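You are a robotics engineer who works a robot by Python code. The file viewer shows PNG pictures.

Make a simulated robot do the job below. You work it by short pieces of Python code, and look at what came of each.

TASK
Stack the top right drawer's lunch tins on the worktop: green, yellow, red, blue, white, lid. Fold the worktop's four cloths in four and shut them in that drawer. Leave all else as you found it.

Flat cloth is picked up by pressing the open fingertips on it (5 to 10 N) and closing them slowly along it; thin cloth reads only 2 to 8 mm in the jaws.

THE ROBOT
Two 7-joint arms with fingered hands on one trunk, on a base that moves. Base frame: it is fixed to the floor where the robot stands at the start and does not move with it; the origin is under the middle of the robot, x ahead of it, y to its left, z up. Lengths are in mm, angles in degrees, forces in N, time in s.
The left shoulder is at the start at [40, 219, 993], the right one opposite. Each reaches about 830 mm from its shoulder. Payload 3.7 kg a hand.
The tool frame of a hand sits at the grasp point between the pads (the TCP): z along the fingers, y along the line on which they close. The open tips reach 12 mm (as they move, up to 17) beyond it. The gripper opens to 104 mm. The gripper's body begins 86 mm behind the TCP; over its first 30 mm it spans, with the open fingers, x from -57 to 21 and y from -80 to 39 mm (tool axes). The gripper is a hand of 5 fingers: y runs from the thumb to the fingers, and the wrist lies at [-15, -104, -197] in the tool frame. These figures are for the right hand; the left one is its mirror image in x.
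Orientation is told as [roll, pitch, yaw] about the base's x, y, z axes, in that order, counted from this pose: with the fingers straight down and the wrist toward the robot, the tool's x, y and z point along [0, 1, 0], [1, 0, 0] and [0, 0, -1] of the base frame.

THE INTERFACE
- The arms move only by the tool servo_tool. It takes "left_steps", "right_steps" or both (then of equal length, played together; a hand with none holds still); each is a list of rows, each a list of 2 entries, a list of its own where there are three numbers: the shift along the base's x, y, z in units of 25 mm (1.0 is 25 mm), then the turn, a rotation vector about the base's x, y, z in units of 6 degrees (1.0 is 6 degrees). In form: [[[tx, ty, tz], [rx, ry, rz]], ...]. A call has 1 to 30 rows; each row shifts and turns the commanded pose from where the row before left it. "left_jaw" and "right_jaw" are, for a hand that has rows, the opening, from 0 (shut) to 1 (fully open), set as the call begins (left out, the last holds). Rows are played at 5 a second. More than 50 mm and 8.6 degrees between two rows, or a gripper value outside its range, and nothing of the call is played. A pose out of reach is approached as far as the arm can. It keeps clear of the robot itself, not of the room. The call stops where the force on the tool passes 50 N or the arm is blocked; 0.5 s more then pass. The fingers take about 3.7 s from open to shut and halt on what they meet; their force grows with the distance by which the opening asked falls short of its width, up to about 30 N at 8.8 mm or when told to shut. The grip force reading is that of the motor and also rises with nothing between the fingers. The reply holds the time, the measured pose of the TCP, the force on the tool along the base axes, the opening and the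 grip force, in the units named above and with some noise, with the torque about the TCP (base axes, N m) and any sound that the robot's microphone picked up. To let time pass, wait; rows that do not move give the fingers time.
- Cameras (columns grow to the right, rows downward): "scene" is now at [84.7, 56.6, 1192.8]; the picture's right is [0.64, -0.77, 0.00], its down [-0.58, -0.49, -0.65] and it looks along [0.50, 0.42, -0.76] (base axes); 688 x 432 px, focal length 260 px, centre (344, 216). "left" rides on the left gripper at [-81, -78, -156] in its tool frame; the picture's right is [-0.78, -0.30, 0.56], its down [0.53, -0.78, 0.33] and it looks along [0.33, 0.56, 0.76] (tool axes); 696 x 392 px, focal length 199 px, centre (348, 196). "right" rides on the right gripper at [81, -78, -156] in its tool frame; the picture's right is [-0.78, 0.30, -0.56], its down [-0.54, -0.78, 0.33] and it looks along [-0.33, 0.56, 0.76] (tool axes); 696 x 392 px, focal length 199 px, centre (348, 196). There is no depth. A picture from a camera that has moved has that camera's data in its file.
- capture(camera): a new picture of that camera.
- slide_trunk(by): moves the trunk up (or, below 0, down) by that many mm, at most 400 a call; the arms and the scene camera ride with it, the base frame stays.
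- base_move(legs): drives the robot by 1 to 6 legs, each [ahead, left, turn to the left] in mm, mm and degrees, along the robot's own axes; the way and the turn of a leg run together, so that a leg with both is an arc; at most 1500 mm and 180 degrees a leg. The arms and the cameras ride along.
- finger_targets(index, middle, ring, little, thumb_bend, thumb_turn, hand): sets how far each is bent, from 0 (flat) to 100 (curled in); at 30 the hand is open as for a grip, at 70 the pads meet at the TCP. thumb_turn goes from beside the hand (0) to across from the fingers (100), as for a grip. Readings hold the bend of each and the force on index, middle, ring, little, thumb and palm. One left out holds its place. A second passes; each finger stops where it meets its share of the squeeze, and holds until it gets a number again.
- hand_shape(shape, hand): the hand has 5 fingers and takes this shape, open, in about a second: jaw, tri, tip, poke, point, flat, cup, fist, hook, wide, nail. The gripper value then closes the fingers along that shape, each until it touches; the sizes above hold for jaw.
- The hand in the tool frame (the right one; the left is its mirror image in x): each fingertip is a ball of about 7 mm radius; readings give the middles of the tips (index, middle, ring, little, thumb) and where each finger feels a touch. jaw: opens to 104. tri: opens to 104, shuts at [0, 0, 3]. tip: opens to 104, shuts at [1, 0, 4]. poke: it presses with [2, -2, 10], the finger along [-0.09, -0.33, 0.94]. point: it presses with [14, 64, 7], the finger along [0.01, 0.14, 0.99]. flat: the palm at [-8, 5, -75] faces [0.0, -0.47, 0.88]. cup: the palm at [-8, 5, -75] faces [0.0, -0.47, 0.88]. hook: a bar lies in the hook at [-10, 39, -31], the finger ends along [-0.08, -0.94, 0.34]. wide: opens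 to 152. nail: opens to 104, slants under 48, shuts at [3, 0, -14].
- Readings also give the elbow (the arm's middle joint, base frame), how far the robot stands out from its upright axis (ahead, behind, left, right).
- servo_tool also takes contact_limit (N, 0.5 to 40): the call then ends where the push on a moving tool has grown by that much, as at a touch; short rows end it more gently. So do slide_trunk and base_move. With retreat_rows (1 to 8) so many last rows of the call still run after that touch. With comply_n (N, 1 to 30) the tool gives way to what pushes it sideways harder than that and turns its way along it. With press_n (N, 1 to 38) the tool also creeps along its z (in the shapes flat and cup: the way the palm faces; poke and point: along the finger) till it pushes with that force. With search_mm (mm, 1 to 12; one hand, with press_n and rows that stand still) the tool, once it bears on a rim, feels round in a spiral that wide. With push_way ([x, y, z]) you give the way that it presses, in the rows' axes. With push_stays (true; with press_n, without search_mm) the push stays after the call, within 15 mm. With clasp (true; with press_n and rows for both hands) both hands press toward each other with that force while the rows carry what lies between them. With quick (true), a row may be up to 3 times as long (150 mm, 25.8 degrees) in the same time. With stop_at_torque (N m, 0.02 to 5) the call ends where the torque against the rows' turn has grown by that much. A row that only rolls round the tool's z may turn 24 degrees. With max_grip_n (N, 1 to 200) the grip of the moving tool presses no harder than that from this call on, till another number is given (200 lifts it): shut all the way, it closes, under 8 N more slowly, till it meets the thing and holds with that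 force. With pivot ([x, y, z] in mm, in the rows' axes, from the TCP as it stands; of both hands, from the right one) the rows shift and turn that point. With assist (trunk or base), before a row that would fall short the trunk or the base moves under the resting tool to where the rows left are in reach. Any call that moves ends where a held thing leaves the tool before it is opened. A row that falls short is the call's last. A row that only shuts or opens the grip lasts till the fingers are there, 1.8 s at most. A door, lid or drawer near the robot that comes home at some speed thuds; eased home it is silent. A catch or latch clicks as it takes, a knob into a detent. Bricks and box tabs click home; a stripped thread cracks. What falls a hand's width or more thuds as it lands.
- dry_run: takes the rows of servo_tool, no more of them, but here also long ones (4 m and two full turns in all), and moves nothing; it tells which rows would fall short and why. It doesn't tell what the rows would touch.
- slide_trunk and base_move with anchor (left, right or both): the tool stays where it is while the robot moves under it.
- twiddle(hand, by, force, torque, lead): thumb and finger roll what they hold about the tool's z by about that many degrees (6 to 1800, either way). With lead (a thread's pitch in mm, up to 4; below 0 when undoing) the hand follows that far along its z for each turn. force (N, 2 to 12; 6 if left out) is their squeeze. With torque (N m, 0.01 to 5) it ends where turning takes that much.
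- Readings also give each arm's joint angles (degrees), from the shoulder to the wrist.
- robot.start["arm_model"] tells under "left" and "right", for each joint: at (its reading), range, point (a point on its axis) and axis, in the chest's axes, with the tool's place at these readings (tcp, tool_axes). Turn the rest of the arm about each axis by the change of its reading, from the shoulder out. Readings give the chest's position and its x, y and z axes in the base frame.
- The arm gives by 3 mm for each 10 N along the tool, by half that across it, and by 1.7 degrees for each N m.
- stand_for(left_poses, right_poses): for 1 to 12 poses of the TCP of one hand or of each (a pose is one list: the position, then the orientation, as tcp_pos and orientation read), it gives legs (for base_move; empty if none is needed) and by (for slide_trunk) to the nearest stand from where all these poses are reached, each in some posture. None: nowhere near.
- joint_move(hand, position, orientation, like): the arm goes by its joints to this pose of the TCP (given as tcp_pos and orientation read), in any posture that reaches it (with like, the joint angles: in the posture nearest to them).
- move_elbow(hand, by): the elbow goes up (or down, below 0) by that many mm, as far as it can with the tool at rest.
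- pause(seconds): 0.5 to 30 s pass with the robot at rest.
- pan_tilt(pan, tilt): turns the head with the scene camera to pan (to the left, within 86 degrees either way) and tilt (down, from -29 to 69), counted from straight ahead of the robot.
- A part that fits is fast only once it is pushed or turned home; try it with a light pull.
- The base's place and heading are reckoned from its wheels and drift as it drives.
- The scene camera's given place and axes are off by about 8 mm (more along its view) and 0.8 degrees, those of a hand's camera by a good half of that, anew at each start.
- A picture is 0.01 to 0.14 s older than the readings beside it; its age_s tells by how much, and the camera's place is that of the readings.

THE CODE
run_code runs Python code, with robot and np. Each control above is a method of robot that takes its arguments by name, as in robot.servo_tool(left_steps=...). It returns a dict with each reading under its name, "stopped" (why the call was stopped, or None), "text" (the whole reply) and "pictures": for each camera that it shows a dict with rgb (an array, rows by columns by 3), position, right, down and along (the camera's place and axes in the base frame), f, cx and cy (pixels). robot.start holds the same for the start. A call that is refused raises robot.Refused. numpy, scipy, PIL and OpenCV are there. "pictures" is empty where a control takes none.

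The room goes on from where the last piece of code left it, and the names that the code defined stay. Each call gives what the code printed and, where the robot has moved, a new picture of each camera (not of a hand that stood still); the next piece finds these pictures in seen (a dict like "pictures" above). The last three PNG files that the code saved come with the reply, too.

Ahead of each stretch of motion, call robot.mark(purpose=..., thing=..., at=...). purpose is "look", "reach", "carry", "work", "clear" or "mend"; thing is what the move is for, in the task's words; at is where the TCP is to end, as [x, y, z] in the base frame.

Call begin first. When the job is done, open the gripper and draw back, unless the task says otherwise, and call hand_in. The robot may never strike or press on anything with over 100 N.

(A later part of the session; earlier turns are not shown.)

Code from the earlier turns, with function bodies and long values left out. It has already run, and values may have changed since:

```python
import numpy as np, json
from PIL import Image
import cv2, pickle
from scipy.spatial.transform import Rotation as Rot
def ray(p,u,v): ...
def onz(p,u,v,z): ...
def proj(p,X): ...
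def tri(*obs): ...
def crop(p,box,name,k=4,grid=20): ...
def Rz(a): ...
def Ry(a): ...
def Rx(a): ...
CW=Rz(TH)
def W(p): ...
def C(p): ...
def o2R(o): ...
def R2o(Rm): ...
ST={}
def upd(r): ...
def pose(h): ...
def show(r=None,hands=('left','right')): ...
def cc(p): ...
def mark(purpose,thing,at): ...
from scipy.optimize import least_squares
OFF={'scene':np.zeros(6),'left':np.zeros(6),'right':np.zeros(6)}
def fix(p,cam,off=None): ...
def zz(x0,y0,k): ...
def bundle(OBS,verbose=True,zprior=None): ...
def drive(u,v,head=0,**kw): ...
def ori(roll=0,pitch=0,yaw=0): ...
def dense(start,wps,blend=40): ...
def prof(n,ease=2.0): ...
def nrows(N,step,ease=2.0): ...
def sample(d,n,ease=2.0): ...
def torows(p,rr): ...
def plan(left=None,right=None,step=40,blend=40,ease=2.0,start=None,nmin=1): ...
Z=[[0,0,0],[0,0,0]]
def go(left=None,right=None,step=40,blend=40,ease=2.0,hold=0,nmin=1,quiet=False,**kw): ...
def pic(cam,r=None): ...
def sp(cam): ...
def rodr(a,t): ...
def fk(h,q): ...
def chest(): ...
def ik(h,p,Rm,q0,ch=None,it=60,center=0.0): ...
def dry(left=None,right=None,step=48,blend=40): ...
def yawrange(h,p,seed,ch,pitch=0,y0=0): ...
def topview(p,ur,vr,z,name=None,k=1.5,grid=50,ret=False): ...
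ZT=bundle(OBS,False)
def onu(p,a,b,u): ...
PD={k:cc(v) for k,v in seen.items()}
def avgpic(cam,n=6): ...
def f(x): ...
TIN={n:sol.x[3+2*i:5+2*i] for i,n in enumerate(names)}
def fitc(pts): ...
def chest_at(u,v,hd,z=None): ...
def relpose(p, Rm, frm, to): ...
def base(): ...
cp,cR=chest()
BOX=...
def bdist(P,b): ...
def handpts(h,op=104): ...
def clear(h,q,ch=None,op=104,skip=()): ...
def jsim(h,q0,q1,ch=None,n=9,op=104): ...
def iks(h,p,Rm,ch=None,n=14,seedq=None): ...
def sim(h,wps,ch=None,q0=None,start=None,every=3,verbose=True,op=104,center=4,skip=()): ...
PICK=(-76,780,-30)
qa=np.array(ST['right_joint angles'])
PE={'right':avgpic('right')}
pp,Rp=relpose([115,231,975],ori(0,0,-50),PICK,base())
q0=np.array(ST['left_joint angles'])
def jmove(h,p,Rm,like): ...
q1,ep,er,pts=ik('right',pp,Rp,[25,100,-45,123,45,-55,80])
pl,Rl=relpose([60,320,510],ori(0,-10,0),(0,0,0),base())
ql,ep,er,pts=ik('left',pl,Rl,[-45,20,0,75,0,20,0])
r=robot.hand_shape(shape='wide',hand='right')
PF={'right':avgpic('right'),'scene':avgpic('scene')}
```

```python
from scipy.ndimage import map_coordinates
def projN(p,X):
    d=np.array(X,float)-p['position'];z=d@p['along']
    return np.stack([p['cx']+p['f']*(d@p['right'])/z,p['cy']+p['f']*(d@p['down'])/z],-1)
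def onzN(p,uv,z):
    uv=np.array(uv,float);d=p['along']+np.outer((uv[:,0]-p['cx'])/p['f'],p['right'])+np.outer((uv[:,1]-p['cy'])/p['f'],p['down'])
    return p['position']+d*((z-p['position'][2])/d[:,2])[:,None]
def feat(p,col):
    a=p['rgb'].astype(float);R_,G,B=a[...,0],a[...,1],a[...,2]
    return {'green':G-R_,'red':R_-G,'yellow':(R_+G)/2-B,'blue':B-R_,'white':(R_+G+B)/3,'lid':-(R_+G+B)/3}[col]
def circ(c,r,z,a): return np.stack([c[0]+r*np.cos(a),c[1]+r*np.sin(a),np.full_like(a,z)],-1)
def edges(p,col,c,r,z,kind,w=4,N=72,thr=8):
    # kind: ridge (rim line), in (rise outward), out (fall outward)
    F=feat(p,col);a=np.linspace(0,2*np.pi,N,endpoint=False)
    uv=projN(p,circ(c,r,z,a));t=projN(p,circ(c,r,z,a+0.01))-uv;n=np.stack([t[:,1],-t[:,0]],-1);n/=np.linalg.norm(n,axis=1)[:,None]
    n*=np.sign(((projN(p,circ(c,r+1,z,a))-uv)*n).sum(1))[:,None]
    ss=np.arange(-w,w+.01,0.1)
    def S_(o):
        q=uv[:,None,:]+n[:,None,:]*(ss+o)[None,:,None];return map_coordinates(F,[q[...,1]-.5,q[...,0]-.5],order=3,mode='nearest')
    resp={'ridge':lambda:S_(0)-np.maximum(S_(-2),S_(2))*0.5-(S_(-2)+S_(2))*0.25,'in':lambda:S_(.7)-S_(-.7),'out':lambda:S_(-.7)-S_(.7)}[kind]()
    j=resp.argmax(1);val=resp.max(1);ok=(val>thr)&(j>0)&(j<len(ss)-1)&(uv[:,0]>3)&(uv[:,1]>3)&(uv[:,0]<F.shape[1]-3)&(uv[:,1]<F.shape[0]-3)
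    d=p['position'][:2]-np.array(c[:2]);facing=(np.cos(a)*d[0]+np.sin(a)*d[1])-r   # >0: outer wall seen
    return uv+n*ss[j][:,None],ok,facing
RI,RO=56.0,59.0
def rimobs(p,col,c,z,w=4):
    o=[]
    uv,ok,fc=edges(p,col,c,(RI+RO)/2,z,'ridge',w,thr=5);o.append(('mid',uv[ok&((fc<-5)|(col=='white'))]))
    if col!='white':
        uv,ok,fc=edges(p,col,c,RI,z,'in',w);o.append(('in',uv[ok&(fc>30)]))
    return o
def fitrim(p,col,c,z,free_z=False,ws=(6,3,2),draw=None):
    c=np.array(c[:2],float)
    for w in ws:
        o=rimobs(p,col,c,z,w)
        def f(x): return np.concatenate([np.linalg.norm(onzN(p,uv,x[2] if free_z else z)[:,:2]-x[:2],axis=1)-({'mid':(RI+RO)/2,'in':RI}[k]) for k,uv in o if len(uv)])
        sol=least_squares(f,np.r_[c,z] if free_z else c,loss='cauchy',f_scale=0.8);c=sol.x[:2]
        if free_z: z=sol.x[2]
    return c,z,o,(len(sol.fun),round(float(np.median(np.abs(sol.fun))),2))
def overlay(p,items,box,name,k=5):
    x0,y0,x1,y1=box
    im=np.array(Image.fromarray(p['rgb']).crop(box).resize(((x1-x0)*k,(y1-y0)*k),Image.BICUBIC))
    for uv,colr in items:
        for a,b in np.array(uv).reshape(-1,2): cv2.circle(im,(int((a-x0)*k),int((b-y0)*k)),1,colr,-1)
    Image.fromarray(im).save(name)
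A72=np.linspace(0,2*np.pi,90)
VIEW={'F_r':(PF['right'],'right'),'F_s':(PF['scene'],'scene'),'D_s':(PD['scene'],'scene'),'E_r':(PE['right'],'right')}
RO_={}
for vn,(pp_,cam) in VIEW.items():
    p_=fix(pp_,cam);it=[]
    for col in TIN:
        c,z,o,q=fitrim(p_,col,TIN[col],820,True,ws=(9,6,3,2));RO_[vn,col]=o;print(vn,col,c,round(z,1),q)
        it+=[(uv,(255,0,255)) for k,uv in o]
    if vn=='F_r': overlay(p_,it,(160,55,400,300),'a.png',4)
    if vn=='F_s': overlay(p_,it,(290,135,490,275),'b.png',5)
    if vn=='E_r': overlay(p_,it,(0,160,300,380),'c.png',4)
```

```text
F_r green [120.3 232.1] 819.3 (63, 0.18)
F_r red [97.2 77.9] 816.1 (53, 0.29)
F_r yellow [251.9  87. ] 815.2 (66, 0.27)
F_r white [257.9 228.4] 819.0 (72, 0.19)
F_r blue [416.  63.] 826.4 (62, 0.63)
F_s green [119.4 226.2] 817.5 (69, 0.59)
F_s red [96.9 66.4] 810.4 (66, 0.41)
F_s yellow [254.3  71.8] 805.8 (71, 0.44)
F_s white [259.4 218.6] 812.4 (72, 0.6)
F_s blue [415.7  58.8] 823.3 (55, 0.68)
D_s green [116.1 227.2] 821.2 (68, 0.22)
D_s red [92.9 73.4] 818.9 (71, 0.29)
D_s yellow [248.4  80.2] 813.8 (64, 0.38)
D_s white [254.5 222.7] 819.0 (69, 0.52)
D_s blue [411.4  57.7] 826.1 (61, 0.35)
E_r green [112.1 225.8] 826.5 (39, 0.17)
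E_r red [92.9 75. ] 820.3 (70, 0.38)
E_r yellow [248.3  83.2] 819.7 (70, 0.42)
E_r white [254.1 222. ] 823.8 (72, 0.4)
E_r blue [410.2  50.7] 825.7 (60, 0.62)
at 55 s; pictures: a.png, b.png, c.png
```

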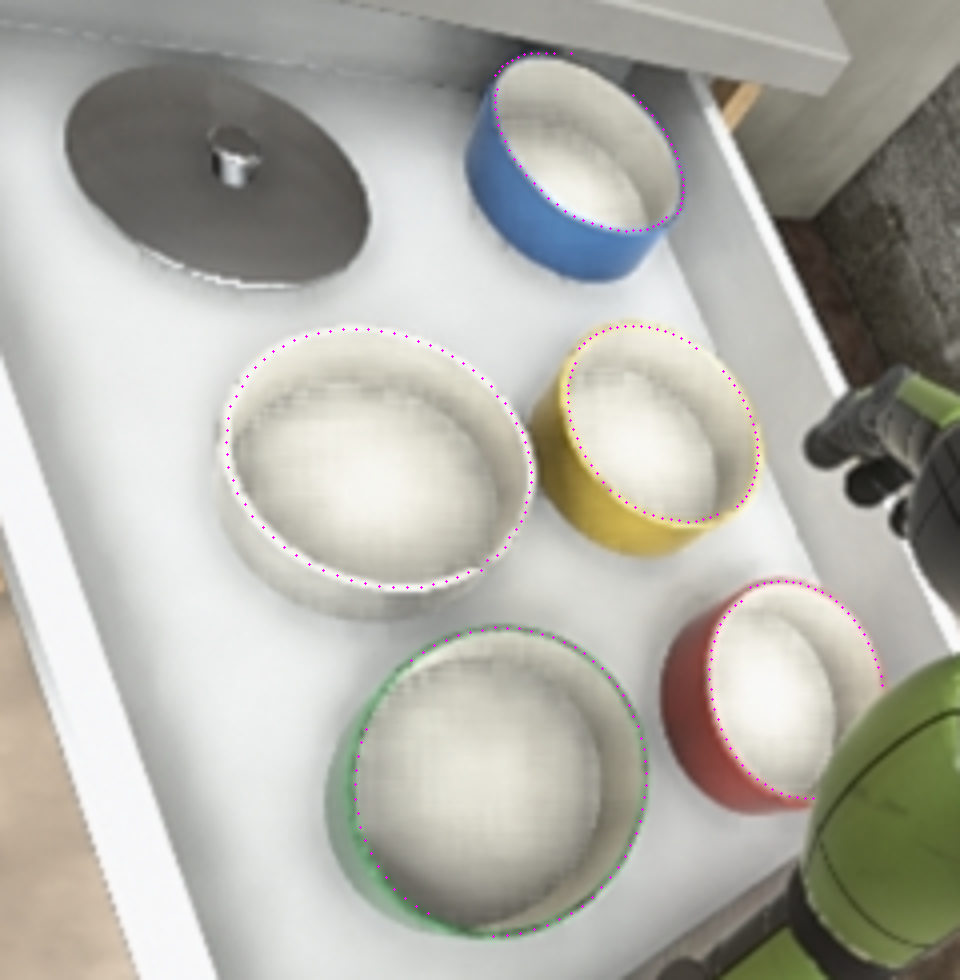

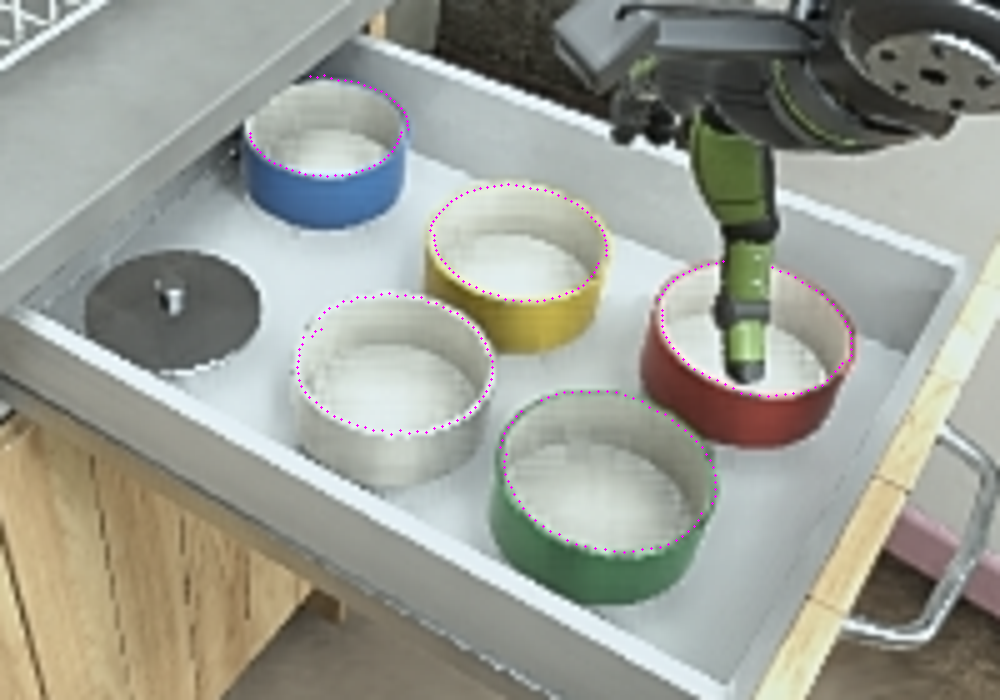

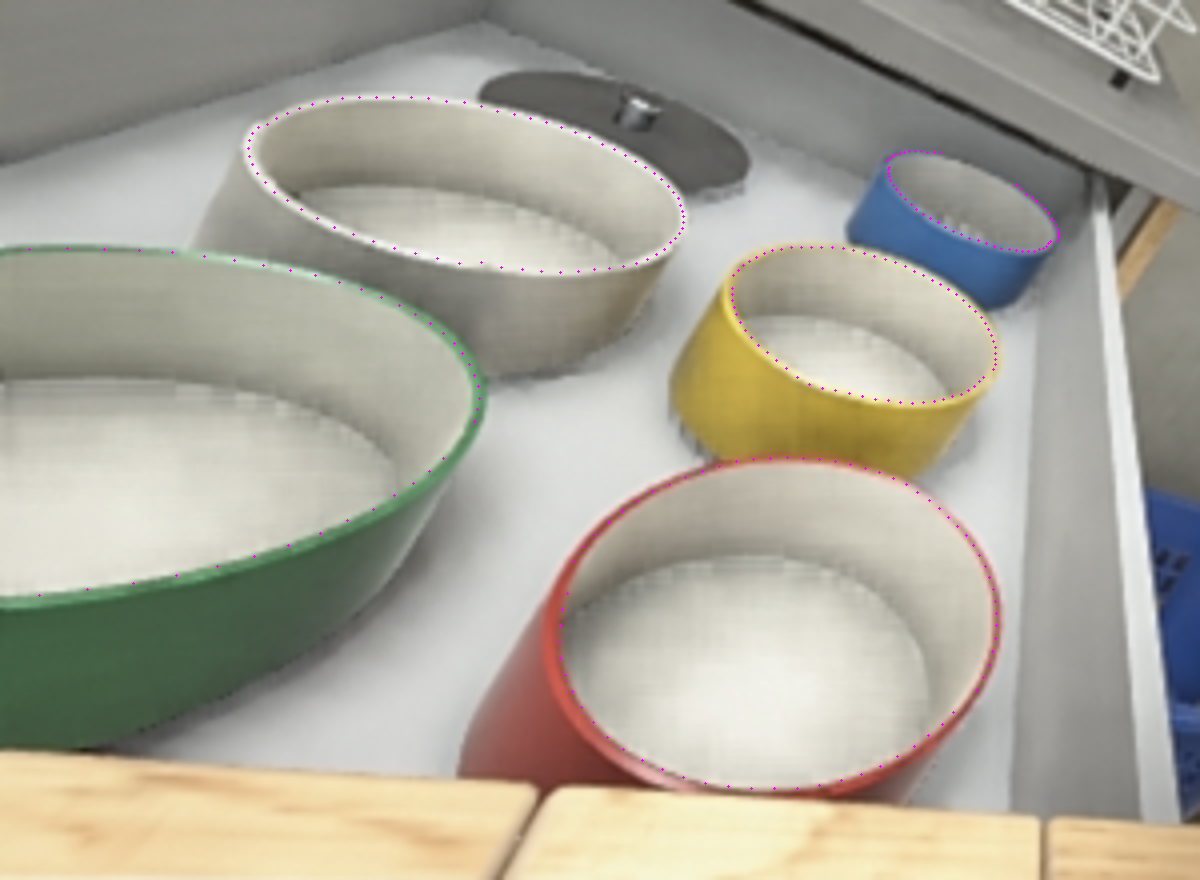

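```python
cols=list(TIN)
def shiftp(p,d,yaw=0,about=(0,700,0)):
    q=dict(p);A=Rz(yaw);q['position']=A@(p['position']-about)+about+np.array(d)
    for k in('right','down','along'): q[k]=A@p[k]
    return q
OFF0={k:v.copy() for k,v in OFF.items()}
def f(x):
    z,rm,ri=x[:3];res=[];cs=x[3:13].reshape(5,2);offs={'scene':x[13:19],'right':x[19:25]};od=x[25:28];ex={'E_r':x[28:31],'F_r':x[31:34]}
    res+=list((offs['scene']-OFF0['scene'])/[4,4,5,.3,.3,.3])+list((offs['right']-OFF0['right'])/[3,3,3,.3,.3,.3])+list(od/[6,6,.5])+list(x[28:34]/2.5)
    for vn,(pp_,cam) in VIEW.items():
        p_=fix(pp_,cam,offs[cam])
        if vn in ex: p_=shiftp(p_,ex[vn])
        if vn[0]!='F': p_=shiftp(p_,[od[0],od[1],0],od[2])
        for i,col in enumerate(cols):
            for k,uv in RO_[vn,col]:
                if len(uv) and not(col=='blue' and k=='mid'): res+=list((np.linalg.norm(onzN(p_,uv,z)[:,:2]-cs[i],axis=1)-(rm if k=='mid' else ri))/2.0)
    return np.array(res)
x0=np.r_[820,57.5,56,np.concatenate([TIN[c] for c in cols]),OFF['scene'],OFF['right'],np.zeros(9)]
sol=least_squares(f,x0,loss='soft_l1');x=sol.x
print('z,rm,ri',x[:3],'\n',dict(zip(cols,x[3:13].reshape(5,2))),'\n',x[13:19].round(2).tolist(),x[19:25].round(2).tolist(),x[25:28],x[28:],np.median(np.abs(sol.fun))*2)
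pr,Rr=pose('right');Rp_=fix(PF['right'],'right')
print(projN(Rp_,pr+np.array(ST['right_fingertips'])@Rr.T),projN(PF['right'],pr+np.array(ST['right_fingertips'])@Rr.T))
print(projN(fix(PF['scene'],'scene'),pr+np.array(ST['right_fingertips'])@Rr.T))
crop(PF['right'],(290,140,410,360),'a.png',5,10)
```

```text
z,rm,ri [822.3  56.9  54.7] 
 {'green': array([120.4, 233.7]), 'red': array([99.3, 83.1]), 'yellow': array([250.2,  95.2]), 'white': array([257. , 231.8]), 'blue': array([420.2,  65.8])} 
 [-4.77, 5.78, 10.17, 0.48, -1.14, -0.58] [3.53, 0.47, 0.82, 0.15, -0.21, -0.48] [1.3 2.7 0.3] [ 4.7  3.3 -0.7 -2.9 -1.3  2.1] 0.5369937316258984
[[365.9 162. ]
 [375.6 171.9]
 [387.  178.6]
 [409.2 187.1]
 [317.1 334.1]] [[370.9 163.7]
 [380.4 173.7]
 [391.7 180.3]
 [414.2 189. ]
 [323.7 336. ]]
[[412.4 161.2]
 [419.2 161.7]
 [425.8 160.5]
 [436.3 155.8]
 [436.8 208.7]]
at 55 s; pictures: a.png
```

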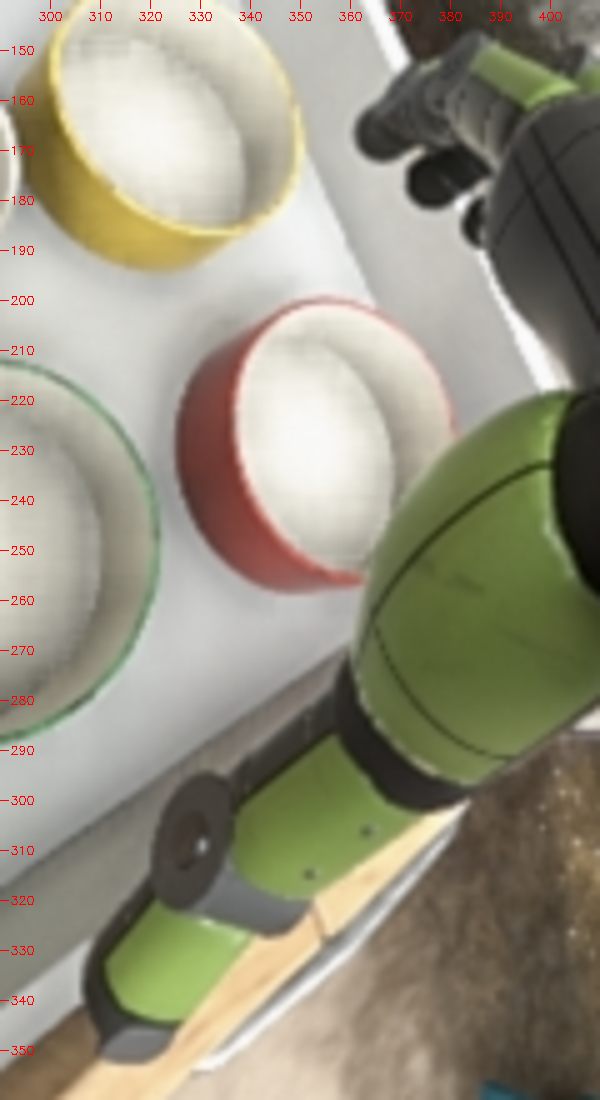

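```python
TIN=dict(zip(cols,x[3:13].reshape(5,2)));RI,RO=54.7,59.1   # mid radius 56.9
OFF['scene']=(x[13:19]+OFF0['scene'])/2;OFF['right']=(x[19:25]+OFF0['right'])/2
ZRIM=821.0
c,z,o,q=fitrim(fix(PF['right'],'right'),'green',TIN['green'],ZRIM);print(c,q)
Rg=ori(0,0,-50);pg=np.r_[c,801]+Rg[:,0]*3
mark('reach','green lunch tin',pg)
r=go(right=[(pg+[0,0,60],Rg),(pg,Rg)],step=22,right_jaw=0.92)
print(ST['right_fingertips'])
```

```text
[121.6 234. ] (64, 0.36)
right p [124.6 235.8 800.8] o [  0.1  -0.2 -50.1] F [-0.  -0.1  0.1] open 140.2 gf 0.0 ff [0.1, 0.1, 0.0, 0.0, 0.0, 0.1] q [ 16.  66. -36. 113.  28. -64.  66.] elb [-243.  296. 1044.]
base [-72.1 783.6] -30.1 chest [ -73.4  780.6 1172.3] t 58.0
[[6.3, 76.3, -8.6], [-11.5, 77.2, -8.2], [-27.0, 78.4, -11.8], [-44.2, 73.2, -31.7], [0.2, -78.0, -9.1]]
at 58 s; pictures: scene, right
```

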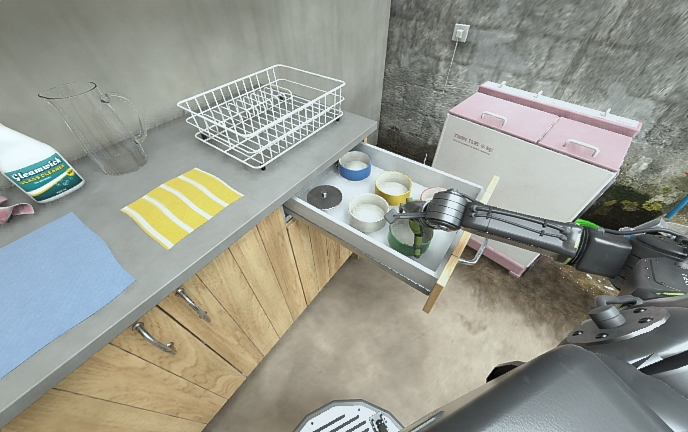

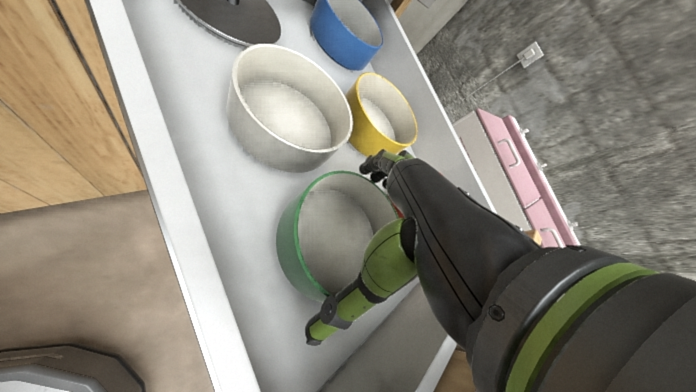

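```python
PG={'right':avgpic('right')};p_=fix(PG['right'],'right')
for col in('green','white','yellow'):
    c,z,o,q=fitrim(p_,col,TIN[col],ZRIM,True);print(col,c,z,q,fitrim(p_,col,TIN[col],ZRIM)[0])
mark('reach','green lunch tin',pose('right')[0])
r=robot.servo_tool(right_steps=[Z],right_jaw=0.0,max_grip_n=16);show(r,['right']);print(ST['right_fingertips'],r.get('right_touch'))
```

```text
green [120.5 234.6] 819.3496722391828 (39, 0.18) [119.9 235.5]
white [256.2 231.8] 821.1599289377889 (72, 0.3) [256.4 231.7]
yellow [250.5  93.1] 818.9389981764157 (70, 0.63) [248.9  97.6]
right p [125.8 236.  802.2] o [  0.2  -0.2 -50. ] F [-0.9  0.3  2.8] open 114.6 gf 15.7 ff [8.8, 10.7, 1.3, 0.0, 22.3, 0.0] q [ 16.  66. -36. 113.  28. -64.  65.] elb [-242.  297. 1043.]
base [-72.2 783.6] -30.1 chest [ -73.7  780.9 1172.3] t 60.1
[[6.2, 63.9, -0.8], [-11.9, 61.0, 3.9], [-27.8, 57.8, -0.5], [-42.0, 55.6, -17.6], [1.8, -63.9, -0.2]] [[5.9, 57.1, -16.9], [-11.1, 56.4, 2.9], [-25.3, 53.3, -0.2], None, [1.8, -57.8, -17.5]]
at 60 s; pictures: scene, right
```

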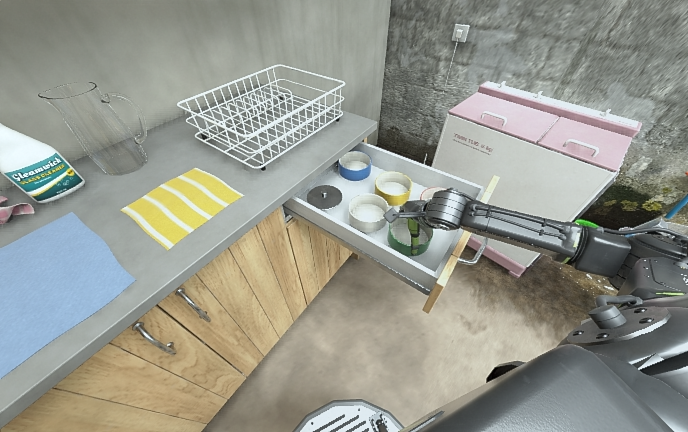

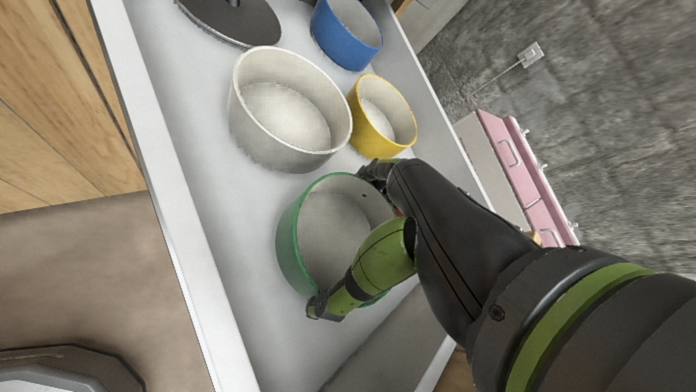

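```python
PLACE=(90,1040,35)
pc,Rc=relpose([525,1395,1010],ori(0,0,45),PLACE,base());print(pc,R2o(Rc))
p,Rm=pose('right')
wp=[(p+[0,0,130],Rm),([260,390,1005],ori(0,0,-35)),(pc,Rc)]
print(sim('right',wp,verbose=False,op=116));dry(right=wp,step=35)
mark('carry','green lunch tin',[525,1395,1010])
r=go(right=wp,step=35)
if not r['stopped']:
    r=drive(*PLACE);show(r,['right'])
    r=robot.pan_tilt(pan=5,tilt=40);upd(r)
```

```text
[ 432.9  538.5 1010. ] [  0.    0.  -20.1]
(0, (34, 'dleft', 'tip', 2), array([ 80.8,   8.9, -71.1,  83.9,  46.6, -87.3,  58. ]))
17 rows: every row is in reach
right p [ 433.1  538.8 1007.9] o [ -0.2   0.  -20.4] F [ 0.  -0.2 -1.3] open 116.9 gf 16.0 ff [7.9, 10.8, 1.7, 0.0, 20.2, 0.0] q [ 74.   7. -62.  85.  39. -93.  53.] elb [ 110.  399. 1097.]
base [-72.1 783.6] -30.1 chest [ -71.   781.3 1172.2] t 64.9
right p [ 513.3 1397.2 1008.4] o [-0.5  0.2 45.8] F [ 0.2  0.  -1.4] open 116.9 gf 16.0 ff [7.9, 10.8, 1.6, 0.0, 20.3, 0.0] q [ 75.   7. -62.  85.  39. -93.  53.] elb [ 507. 1047. 1098.]
base [  81.9 1039.5] 35.7 chest [  84.6 1038.2 1172. ] t 68.3
at 70 s; pictures: scene, right, left
```

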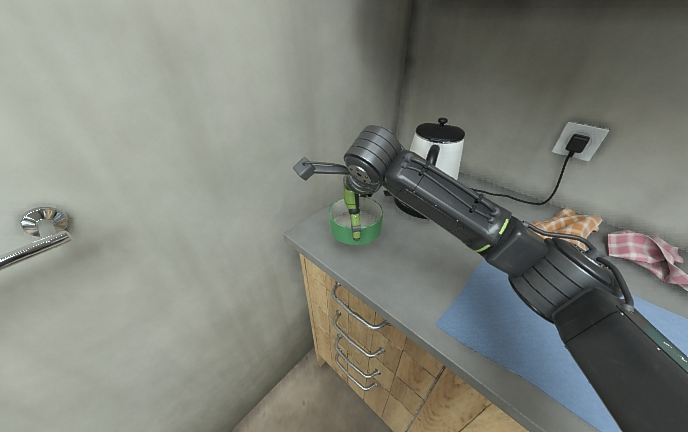

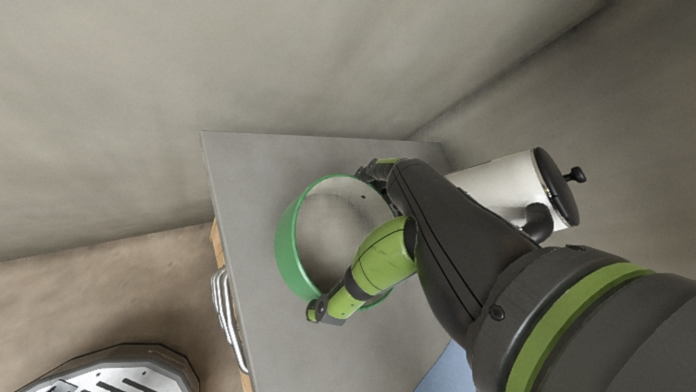

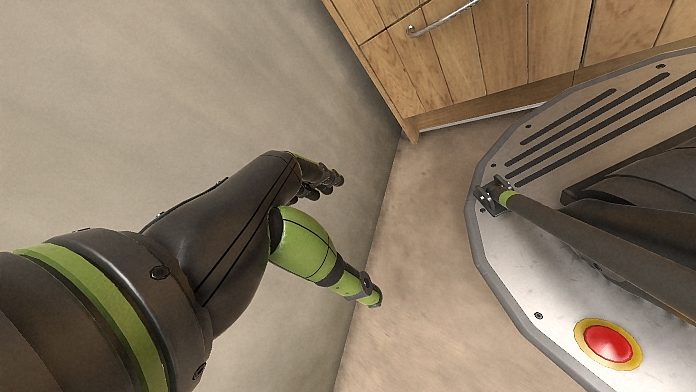

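```python
PH={'right':avgpic('right'),'scene':avgpic('scene')}
Sx=fix(PH['scene'],'scene');Rx_=fix(PH['right'],'right')
print('corner',onz(Sx,284,235,ZT),onz(Rx_,201,130,ZT),tri((Sx,284,235),(Rx_,201,130)))
print('edge',onz(Rx_,255,391,ZT),onz(Rx_,440,142,ZT),'blue FL',onz(Sx,436,324,ZT),'kettle handle',onz(Rx_,540,215,1100),tri((Rx_,535,212),(Sx,434,148)))
def planep(p,c,n):
    # picture in a frame whose z is n and origin c
    n=np.array(n,float)/np.linalg.norm(n);A=Rot.align_vectors([[0,0,1]],[n])[0].as_matrix();q=dict(p);q['position']=A@(p['position']-c)
    for k in('right','down','along'): q[k]=A@p[k]
    return q
def fit3(p,col,c0,ws=(5,3,2),hgt=None,n0=(0,0),prior=8):
    x=np.r_[c0,n0]
    for w in ws:
        q=planep(p,x[:3],[x[3],x[4],1]);o=rimobs(q,col,[0,0],0,w)
        if hgt and col!='white':
            uv,ok,fc=edges(q,col,[0,0],58,-hgt,'out',w);o.append(('bot',uv[ok&(fc>15)]))
        def f(x):
            q=planep(p,x[:3],[x[3],x[4],1])
            return np.concatenate([np.linalg.norm(onzN(q,uv,-hgt if k=='bot' else 0)[:,:2],axis=1)-{'mid':56.9,'in':54.7,'bot':58}[k] for k,uv in o if len(uv)]+[x[3:5]*prior])
        sol=least_squares(f,x,loss='cauchy',f_scale=0.5,x_scale=[1,1,1,.02,.02]);x=sol.x
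    return x[:3],np.degrees(x[3:5]),o,(len(sol.fun),round(float(np.median(np.abs(sol.fun))),2))
pr,Rr=pose('right')
for cam,p_ in(('right',Rx_),('scene',Sx)):
    c,tl,o,q=fit3(p_,'green',pr+Rr@[-3,0,-17.5]);print(cam,c,'tool',Rr.T@(c-pr),'tilt',tl,q)
    if cam=='right': overlay(p_,[(uv,(255,0,255)) for k,uv in o]+[(projN(p_,circ(c,58,c[2]-44,A72)),(0,0,255))],(260,150,420,330),'a.png',5)
    else: overlay(p_,[(uv,(255,0,255)) for k,uv in o]+[(projN(p_,circ(c,58,c[2]-44,A72)),(0,0,255))],(310,170,410,260),'b.png',8)
```

```text
corner [ 429.5 1557.6  914. ] [ 431.3 1565.2  914. ] (array([ 433.3, 1567.9,  906.2]), array([2.4, 2.4]))
edge [ 425.9 1285.9  914. ] [1028.1 1559.6  914. ] blue FL [ 466.4 1155.1  914. ] kettle handle [ 760.  1335.5 1100. ] (array([ 747.8, 1344.4, 1102.4]), array([3.7, 3.7]))
right [ 512.8 1393.1 1026.7] tool [ -3.8  -3.8 -18.2] tilt [-0.8  1.3] (44, 0.13)
scene [ 513.9 1391.4 1029.2] tool [ -5.7  -4.3 -20.7] tilt [0.2 2.1] (57, 0.2)
at 70 s; pictures: a.png, b.png
```

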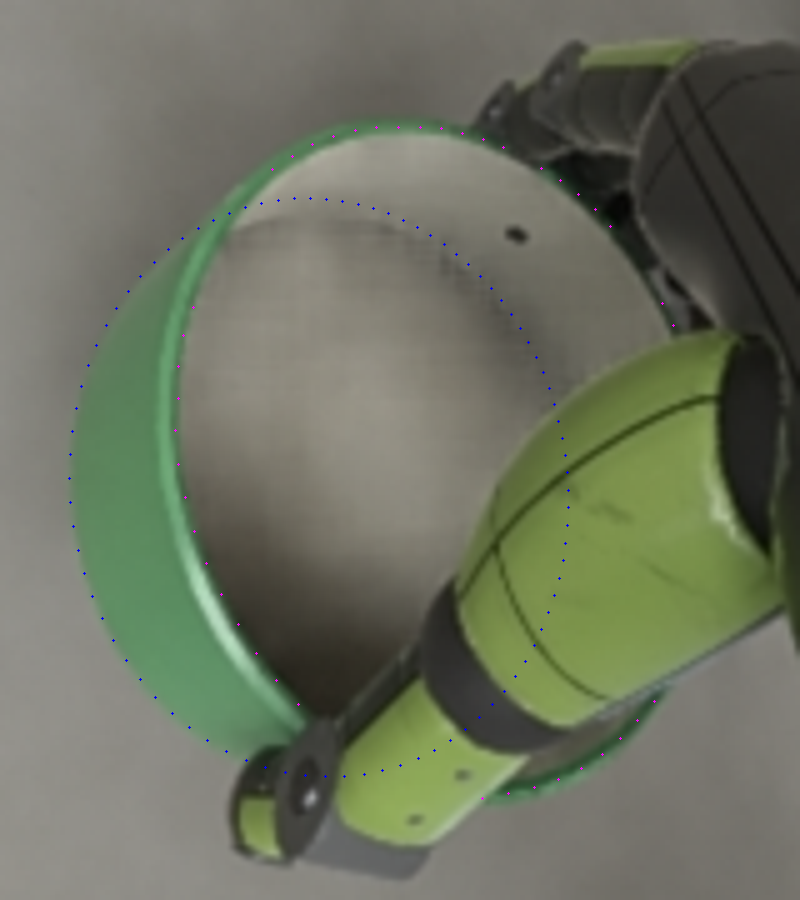

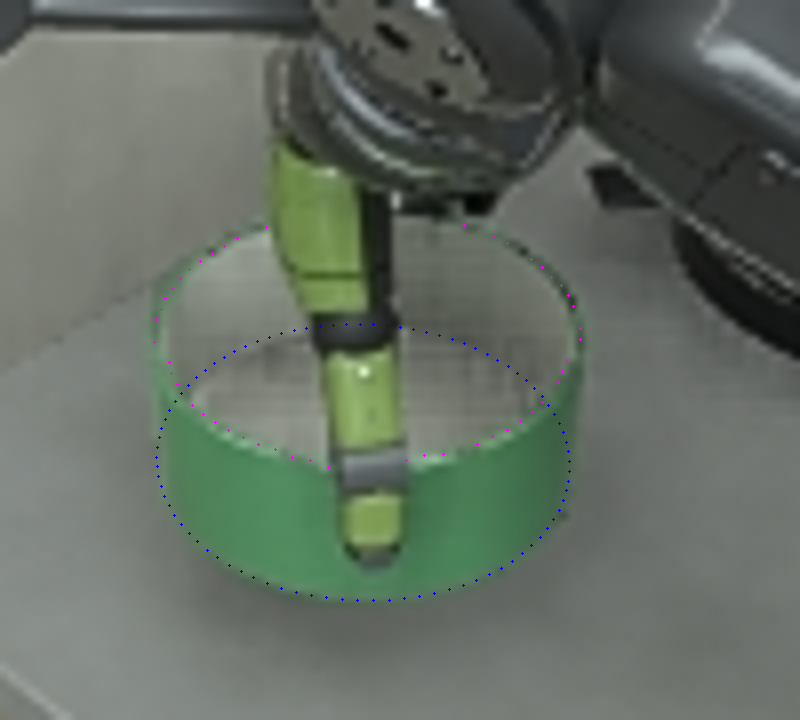

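```python
Rp=ori(0,0,45)
mark('carry','green lunch tin',[528,1412,945])
r=go(right=[([528,1412,968],Rp)],step=20,quiet=True)
r=go(right=[([528,1412,930],Rp)],step=3,ease=0,contact_limit=4)
pr,Rr=pose('right');p_=pic('right',r) if 'right' in r['pictures'] else pic('right')
c,tl,o,q=fit3(p_,'green',pr+Rr@[-3,-3,-18]);print(c,'tool',Rr.T@(c-pr),'tilt',tl,q)
```

```text
STOPPED: stopped in row 11 (right hand): the force on the tool changed by as much as was asked; the commanded pose now lies on the row's line, as far along as the tool got
  * stopped in row 11 (right hand): the force on the tool changed by as much as was asked; the commanded pose now lies on the row's line, as far along as the tool got
right p [ 528.6 1411.8  944.8] o [-0.1 -0.3 44.8] F [ 0.3 -0.1  0.6] open 116.5 gf 16.1 ff [8.9, 10.2, 1.6, 0.0, 20.0, 0.0] q [ 69.   6. -65.  79.  34. -84.  53.] elb [ 498. 1044. 1067.]
base [  81.9 1039.5] 35.7 chest [  84.  1038.8 1172. ] t 73.5
[ 528.4 1406.3  963.2] tool [ -3.8  -4.  -18.4] tilt [-0.5  0.5] (42, 0.14)
at 73 s; pictures: scene, right
```

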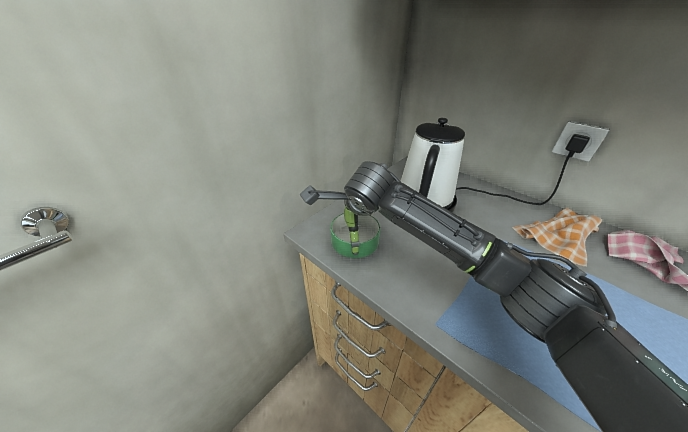

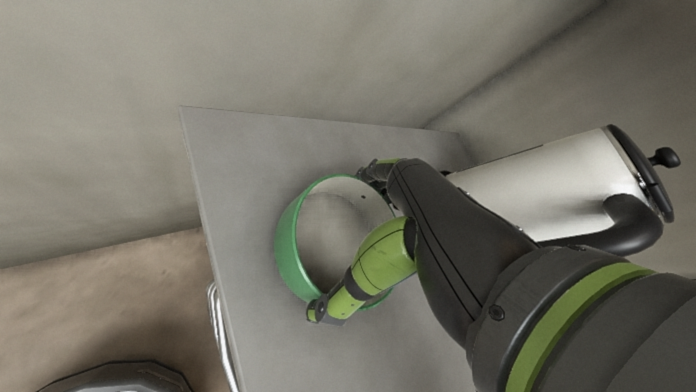

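```python
STK=c.copy()   # rim centre of the top tin
BOX['wallL']=([-2000,1562,0],[1100,1700,2500]);BOX['kettle']=([690,1265,914],[890,1480,1150])
def dsim(h,q,frm,to,op=140,n=13,skip=()):
    out=[]
    for t in np.linspace(0,1,n):
        b=np.array(frm)+t*(np.array(to)-np.array(frm));out.append(clear(h,q,chest_at(*b),op,skip)+(round(t,2),))
    return min(out)
mark('clear','green lunch tin',[540,1250,1085])
r=robot.servo_tool(right_steps=[Z],right_jaw=0.92);upd(r)
p,Rm=pose('right')
r=go(right=[(p+[0,0,75],Rm),([545,1270,1085],ori(0,0,40))],step=30)
PI={'right':avgpic('right'),'scene':avgpic('scene')}
for cam in PI:
    p_=fix(PI[cam],cam);c1,z,o,q=fitrim(p_,'green',STK,STK[2]);c2,tl,o2,q2=fit3(p_,'green',STK);print(cam,c1-STK[:2],q,c2-STK,tl,q2)
```

```text
right p [ 544.7 1269.2 1085.4] o [ 0.4  0.3 40.6] F [ 0.   0.1 -0.2] open 140.8 gf 0.0 ff [0.1, 0.1, 0.1, 0.1, 0.1, 0.1] q [  81.   27.  -58.  106.   55. -103.   59.] elb [ 556.  945. 1140.]
base [  81.9 1039.5] 35.7 chest [  84.6 1038.1 1172.4] t 77.3
right [ 1.3 -0.1] (67, 0.57) [ 0.3 -1.4  2.2] [-0.4 -0.6] (69, 0.01)
scene [ 2.9 -0.9] (66, 0.38) [ 1.2 -2.3  1.9] [-0.3 -0. ] (68, 0.26)
at 77 s; pictures: scene, right
```

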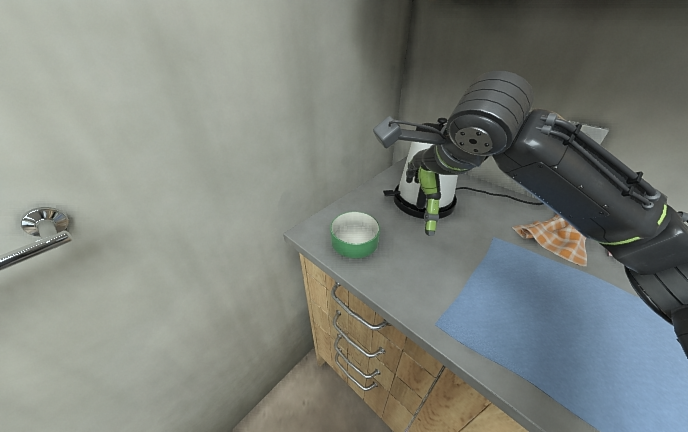

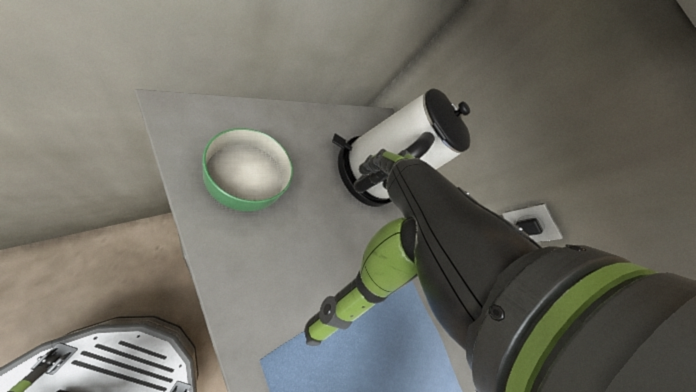

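```python
PK=(10,635,-35)
print(dsim('right',ST['right_joint angles'],base(),PK),dsim('left',ST['left_joint angles'],base(),PK))
mark('reach','yellow lunch tin',np.r_[TIN['yellow'],801])
r=drive(*PK);show(r,['right'])
def see_tins(names,cam='right',z=820):
    p_=fix(avgpic(cam,3),cam);out={}
    for col in names:
        c,_,o,q=fitrim(p_,col,TIN[col],z,ws=(10,6,3,2));out[col]=c;print(cam,col,c,'shift',c-TIN[col],q)
    return out
m=see_tins(['yellow','red','white']);m2=see_tins(['yellow','red','white'],'scene')
```

```text
(34, 'rack', 'tip', np.float64(0.83)) (77, 'cab', 'fing', np.float64(1.0))
  * cut short: leg 1
right p [ 394.4  284.9 1085.2] o [  0.3   0.3 -28.3] F [0.3 0.1 0.1] open 140.8 gf 0.0 ff [0.0, 0.0, 0.0, 0.0, 0.0, 0.0] q [  81.   27.  -58.  106.   55. -103.   59.] elb [  96.  157. 1140.]
base [ 15.2 630. ] -33.1 chest [  13.2  630.5 1172.3] t 80.9
right yellow [245.7  92.1] shift [-4.6 -3.1] (40, 0.29)
right red [93.8 80.4] shift [-5.5 -2.7] (25, 0.22)
right white [250.  229.1] shift [-7.1 -2.8] (62, 0.31)
scene yellow [241.  88.] shift [-9.2 -7.1] (70, 0.27)
scene red [87.9 77.4] shift [-11.4  -5.7] (70, 0.85)
scene white [247.8 226.1] shift [-9.3 -5.8] (69, 0.46)
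at 81 s; pictures: scene, right, left
```

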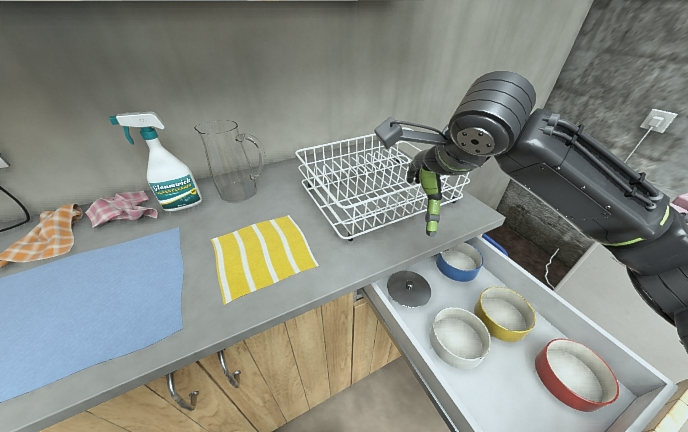

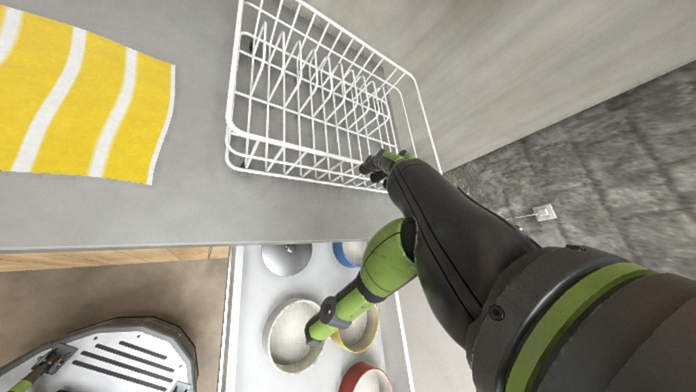

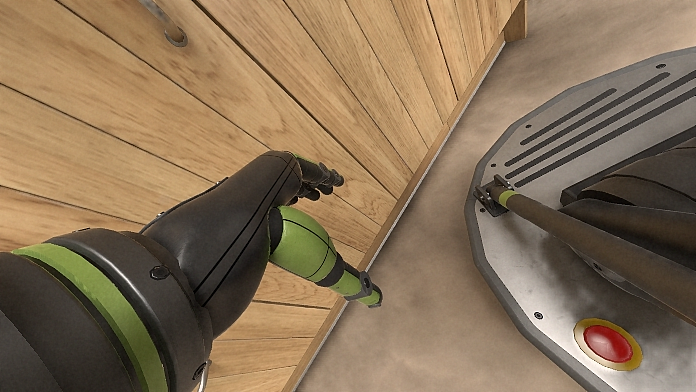

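```python
print(r['text'])
Sx=sp('scene');Rx_=sp('right')
topview(Sx,(-60,520),(-100,480),862,'a.png',k=1.5)
```

```text
clock: 80.9
left_tcp_pos: [-34.9, 900.6, 509.5]
left_orientation: [-0.1, -10.0, -15.6]
left_force: [-0.2, -0.6, 0.0]
left_ft_torque: [0.08, -0.02, 0.06]
left_opening: 103.8
left_finger_force: 0.0
left_shape: jaw
left_bend: [30.0, 30.0, 30.0, 30.0, 30.0, 97.0]
left_finger forces: [0.1, 0.0, 0.0, 0.0, 0.0, 0.0]
left_fingertips: [[-5.7, 58.4, 3.4], [11.8, 59.3, 4.3], [27.8, 59.8, 0.0], [43.1, 57.7, -19.1], [0.4, -59.8, 1.8]]
left_joint angles: [-49.6, 17.3, -1.2, 72.8, 7.8, 23.8, 9.9]
left_elbow: [-266.1, 953.1, 961.1]
right_tcp_pos: [289.8, 390.8, 1085.2]
right_orientation: [0.3, 0.3, -10.7]
right_force: [0.2, 0.2, 0.1]
right_ft_torque: [-0.01, 0.03, -0.01]
right_opening: 140.8
right_finger_force: 0.0
right_shape: wide
right_bend: [20.0, 20.0, 18.0, 7.0, 0.0, 100.0]
right_finger forces: [0.0, 0.0, 0.0, 0.0, 0.0, 0.0]
right_fingertips: [[5.8, 75.7, -9.9], [-11.0, 77.7, -8.2], [-27.4, 77.5, -12.2], [-44.2, 73.0, -32.6], [0.5, -77.1, -8.7]]
right_joint angles: [81.3, 27.3, -57.6, 106.1, 54.6, -103.0, 58.6]
right_elbow: [44.0, 178.9, 1140.0]
trunk travel left (down, up): [-410.0, 62.0]
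robot x, y, heading: [-176.0, 605.1, -15.5]
stands out: [600.0, 340.0, 390.0, 420.0]
chest position: [-178.1, 605.0, 1172.3]
chest axes: [[0.9634, -0.268, -0.0002], [0.268, 0.9634, -0.0013], [0.0006, 0.0012, 1.0]]
head pan, tilt: [5.0, 40.0]
cut short: leg 1
at 81 s; pictures: a.png
```

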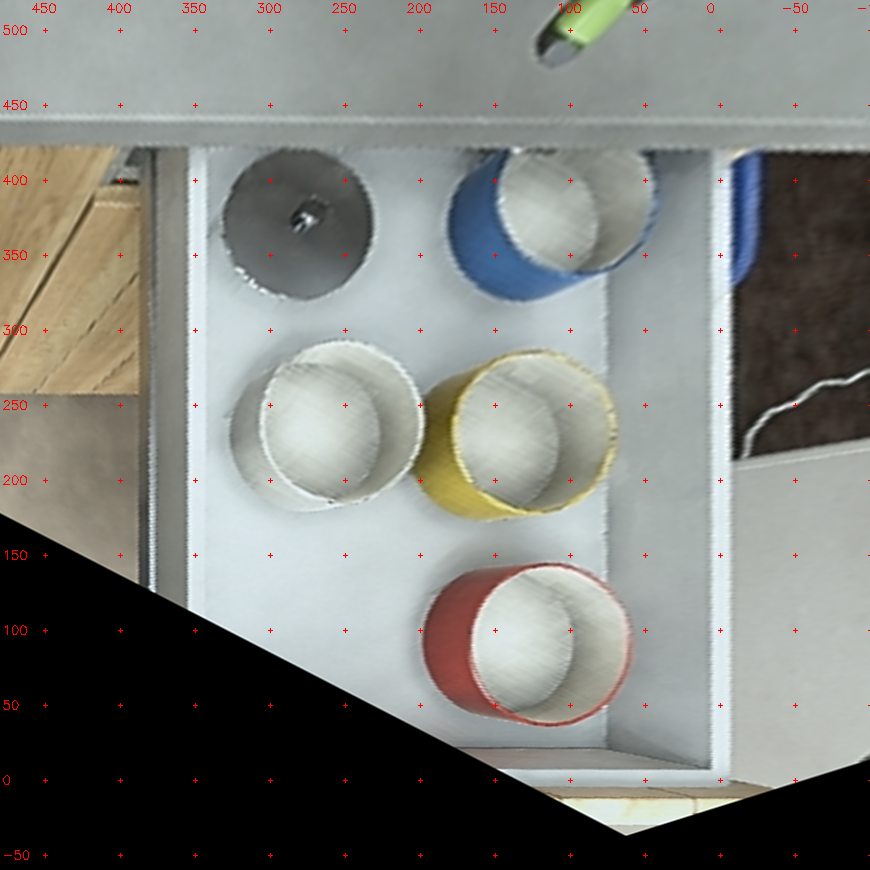

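```python
BOX['dleft']=([0,343,740],[450,357,862]);BOX['dright']=([0,-10,740],[450,3,862]);BOX['dfront']=([-22,-50,735],[8,400,878]);BOX['counter']=([408,-90,880],[1030,1565,914]);BOX['cab']=([450,-80,0],[1030,1565,735]);BOX['hnd']=([411,650,300],[455,1500,840])
def pick_tin(col,c,yaw,via=(),jaw=0.92,zg=802):
    Rg=ori(0,0,yaw);pg=np.r_[c,zg]+Rg[:,0]*3
    wp=list(via)+[(pg+[0,0,110],Rg),(pg,Rg)]
    w,cl,q=sim('right',wp,verbose=False,op=140);print(w,cl,q.round())
    t=dry(right=wp,step=32)['text']
    if 'every row' not in t or cl[0]<0: print('NOT RUN');return None
    mark('reach',col+' lunch tin',pg)
    r=go(right=wp,step=32,ease=3,right_jaw=jaw)
    if r['stopped'] or np.abs(ST['right_force']).max()>3: print('touch!');return r
    r=robot.servo_tool(right_steps=[Z],right_jaw=0.0,max_grip_n=16);show(r,['right']);print(r.get('right_touch'))
    return r
for k_ in m: TIN[k_]=m[k_]
r=pick_tin('yellow',TIN['yellow'],-28)
```

```text
0 (6, 'dright', 'fing', 13) [ 49.  66. -72. 104.  42. -46.  47.]
13 rows: every row is in reach
right p [246.5  93.9 801.5] o [  0.3   0.2 -27.8] F [0.  0.  0.1] open 140.8 gf 0.1 ff [0.0, 0.0, 0.0, 0.0, 0.0, 0.1] q [ 39.  64. -59. 104.  43. -49.  41.] elb [-139.  133. 1061.]
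base [ 15.1 630. ] -33.1 chest [  11.1  629.1 1171.5] t 85.1
right p [246.6  94.5 803.6] o [  0.3   0.2 -27.8] F [-1.2  0.3  3.7] open 112.1 gf 16.3 ff [13.9, 6.3, 4.8, 0.1, 27.5, 0.0] q [ 40.  64. -59. 104.  44. -49.  41.] elb [-139.  133. 1061.]
base [ 15.1 630. ] -33.1 chest [  10.5  629.8 1171.8] t 87.2
[[7.4, 57.2, -15.4], [-10.7, 57.7, 2.2], [-25.9, 55.2, 0.7], None, [0.8, -56.3, -16.6]]
at 87 s; pictures: scene, right
```

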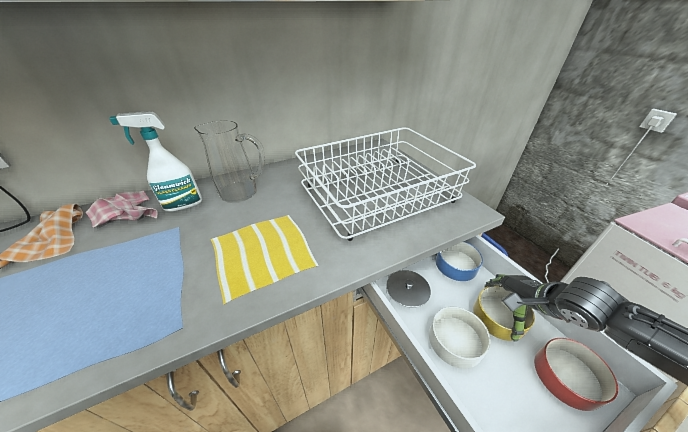

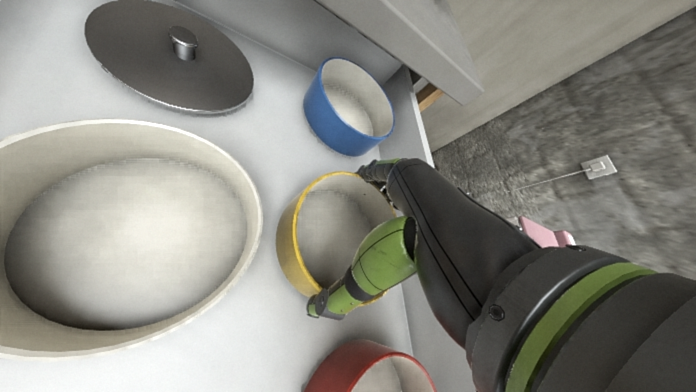

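```python
PJ={'right':avgpic('right',3)}
PLACE=(82,1040,35.5)
def carry_to_stack(col,hover,yaw=40,up=140):
    pc,Rc=relpose(hover,ori(0,0,yaw),PLACE,base())
    p,Rm=pose('right')
    wp=[(p+[0,0,up],Rm),(pc,Rc)]
    w,cl,q=sim('right',wp,verbose=False,op=116);print(w,cl,q.round(),dsim('right',q,base(),PLACE,116))
    t=dry(right=wp,step=35)['text']
    if 'every row' not in t: print('NOT RUN');return
    mark('carry',col,hover)
    r=go(right=wp,step=35,ease=3)
    if r['stopped']: return r
    r=drive(*PLACE);show(r,['right']);return r
def measure_stack(low,held,zlow):
    global PM
    PM={'right':avgpic('right',4),'scene':avgpic('scene',4)};out={}
    pr,Rr=pose('right')
    for cam in PM:
        p_=fix(PM[cam],cam);c1,z,o,q=fitrim(p_,low,STK,zlow,ws=(12,6,3,2));c2,tl,o2,q2=fit3(p_,low,np.r_[c1,zlow]);print(cam,low,c1,q,'3d',c2,tl,q2);out[cam]=(c1,c2)
        if held:
            c3,tl3,o3,q3=fit3(p_,held,pr+Rr@[-3.8,-3.8,-17.5],hgt=44);print('   held tool',Rr.T@(c3-pr),'tilt',tl3,q3);out[cam+'_held']=(Rr.T@(c3-pr),tl3)
    return out
r=carry_to_stack('yellow lunch tin',[545,1270,1095])
M=measure_stack('green','yellow',STK[2])
```

```text
0 (22, 'dright', 'tip', 2) [ 89.  29. -66. 104.  60. -98.  62.] (41, 'rack', 'tip', np.float64(0.08))
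13 rows: every row is in reach
right p [ 398.5  282.9 1093.1] o [  0.   -0.4 -28.7] F [-0.2  0.2 -1.3] open 111.9 gf 16.6 ff [13.4, 7.3, 5.9, 0.0, 25.5, 0.1] q [  82.   26.  -57.  105.   54. -104.   58.] elb [ 101.  161. 1143.]
base [ 15.1 630. ] -33.1 chest [  12.6  629.9 1171.9] t 91.1
  * cut short: leg 1
right p [ 545.3 1264.9 1092.9] o [-0.1 -0.3 39.1] F [ 0.5 -0.3 -1.4] open 112.1 gf 16.4 ff [14.8, 7.1, 7.1, 0.1, 27.6, 0.0] q [  82.   26.  -57.  105.   54. -104.   58.] elb [ 545.  945. 1143.]
base [  81.  1037.6] 34.5 chest [  77.8 1038.7 1171.9] t 94.6
right green [ 524.3 1403.7] (66, 0.51) 3d [ 523.3 1402.3  965.5] [-0.4 -0.7] (70, 0.11)
   held tool [ -3.8  -1.2 -16. ] tilt [-0.5 -0.4] (64, 0.12)
scene green [ 526.4 1401.9] (68, 0.32) 3d [ 525.4 1401.   964.3] [-0.3 -0.4] (70, 0.25)
   held tool [ -5.7  -1.3 -18.1] tilt [-0.1 -0.2] (89, 0.16)
at 95 s; pictures: scene, right, left
```

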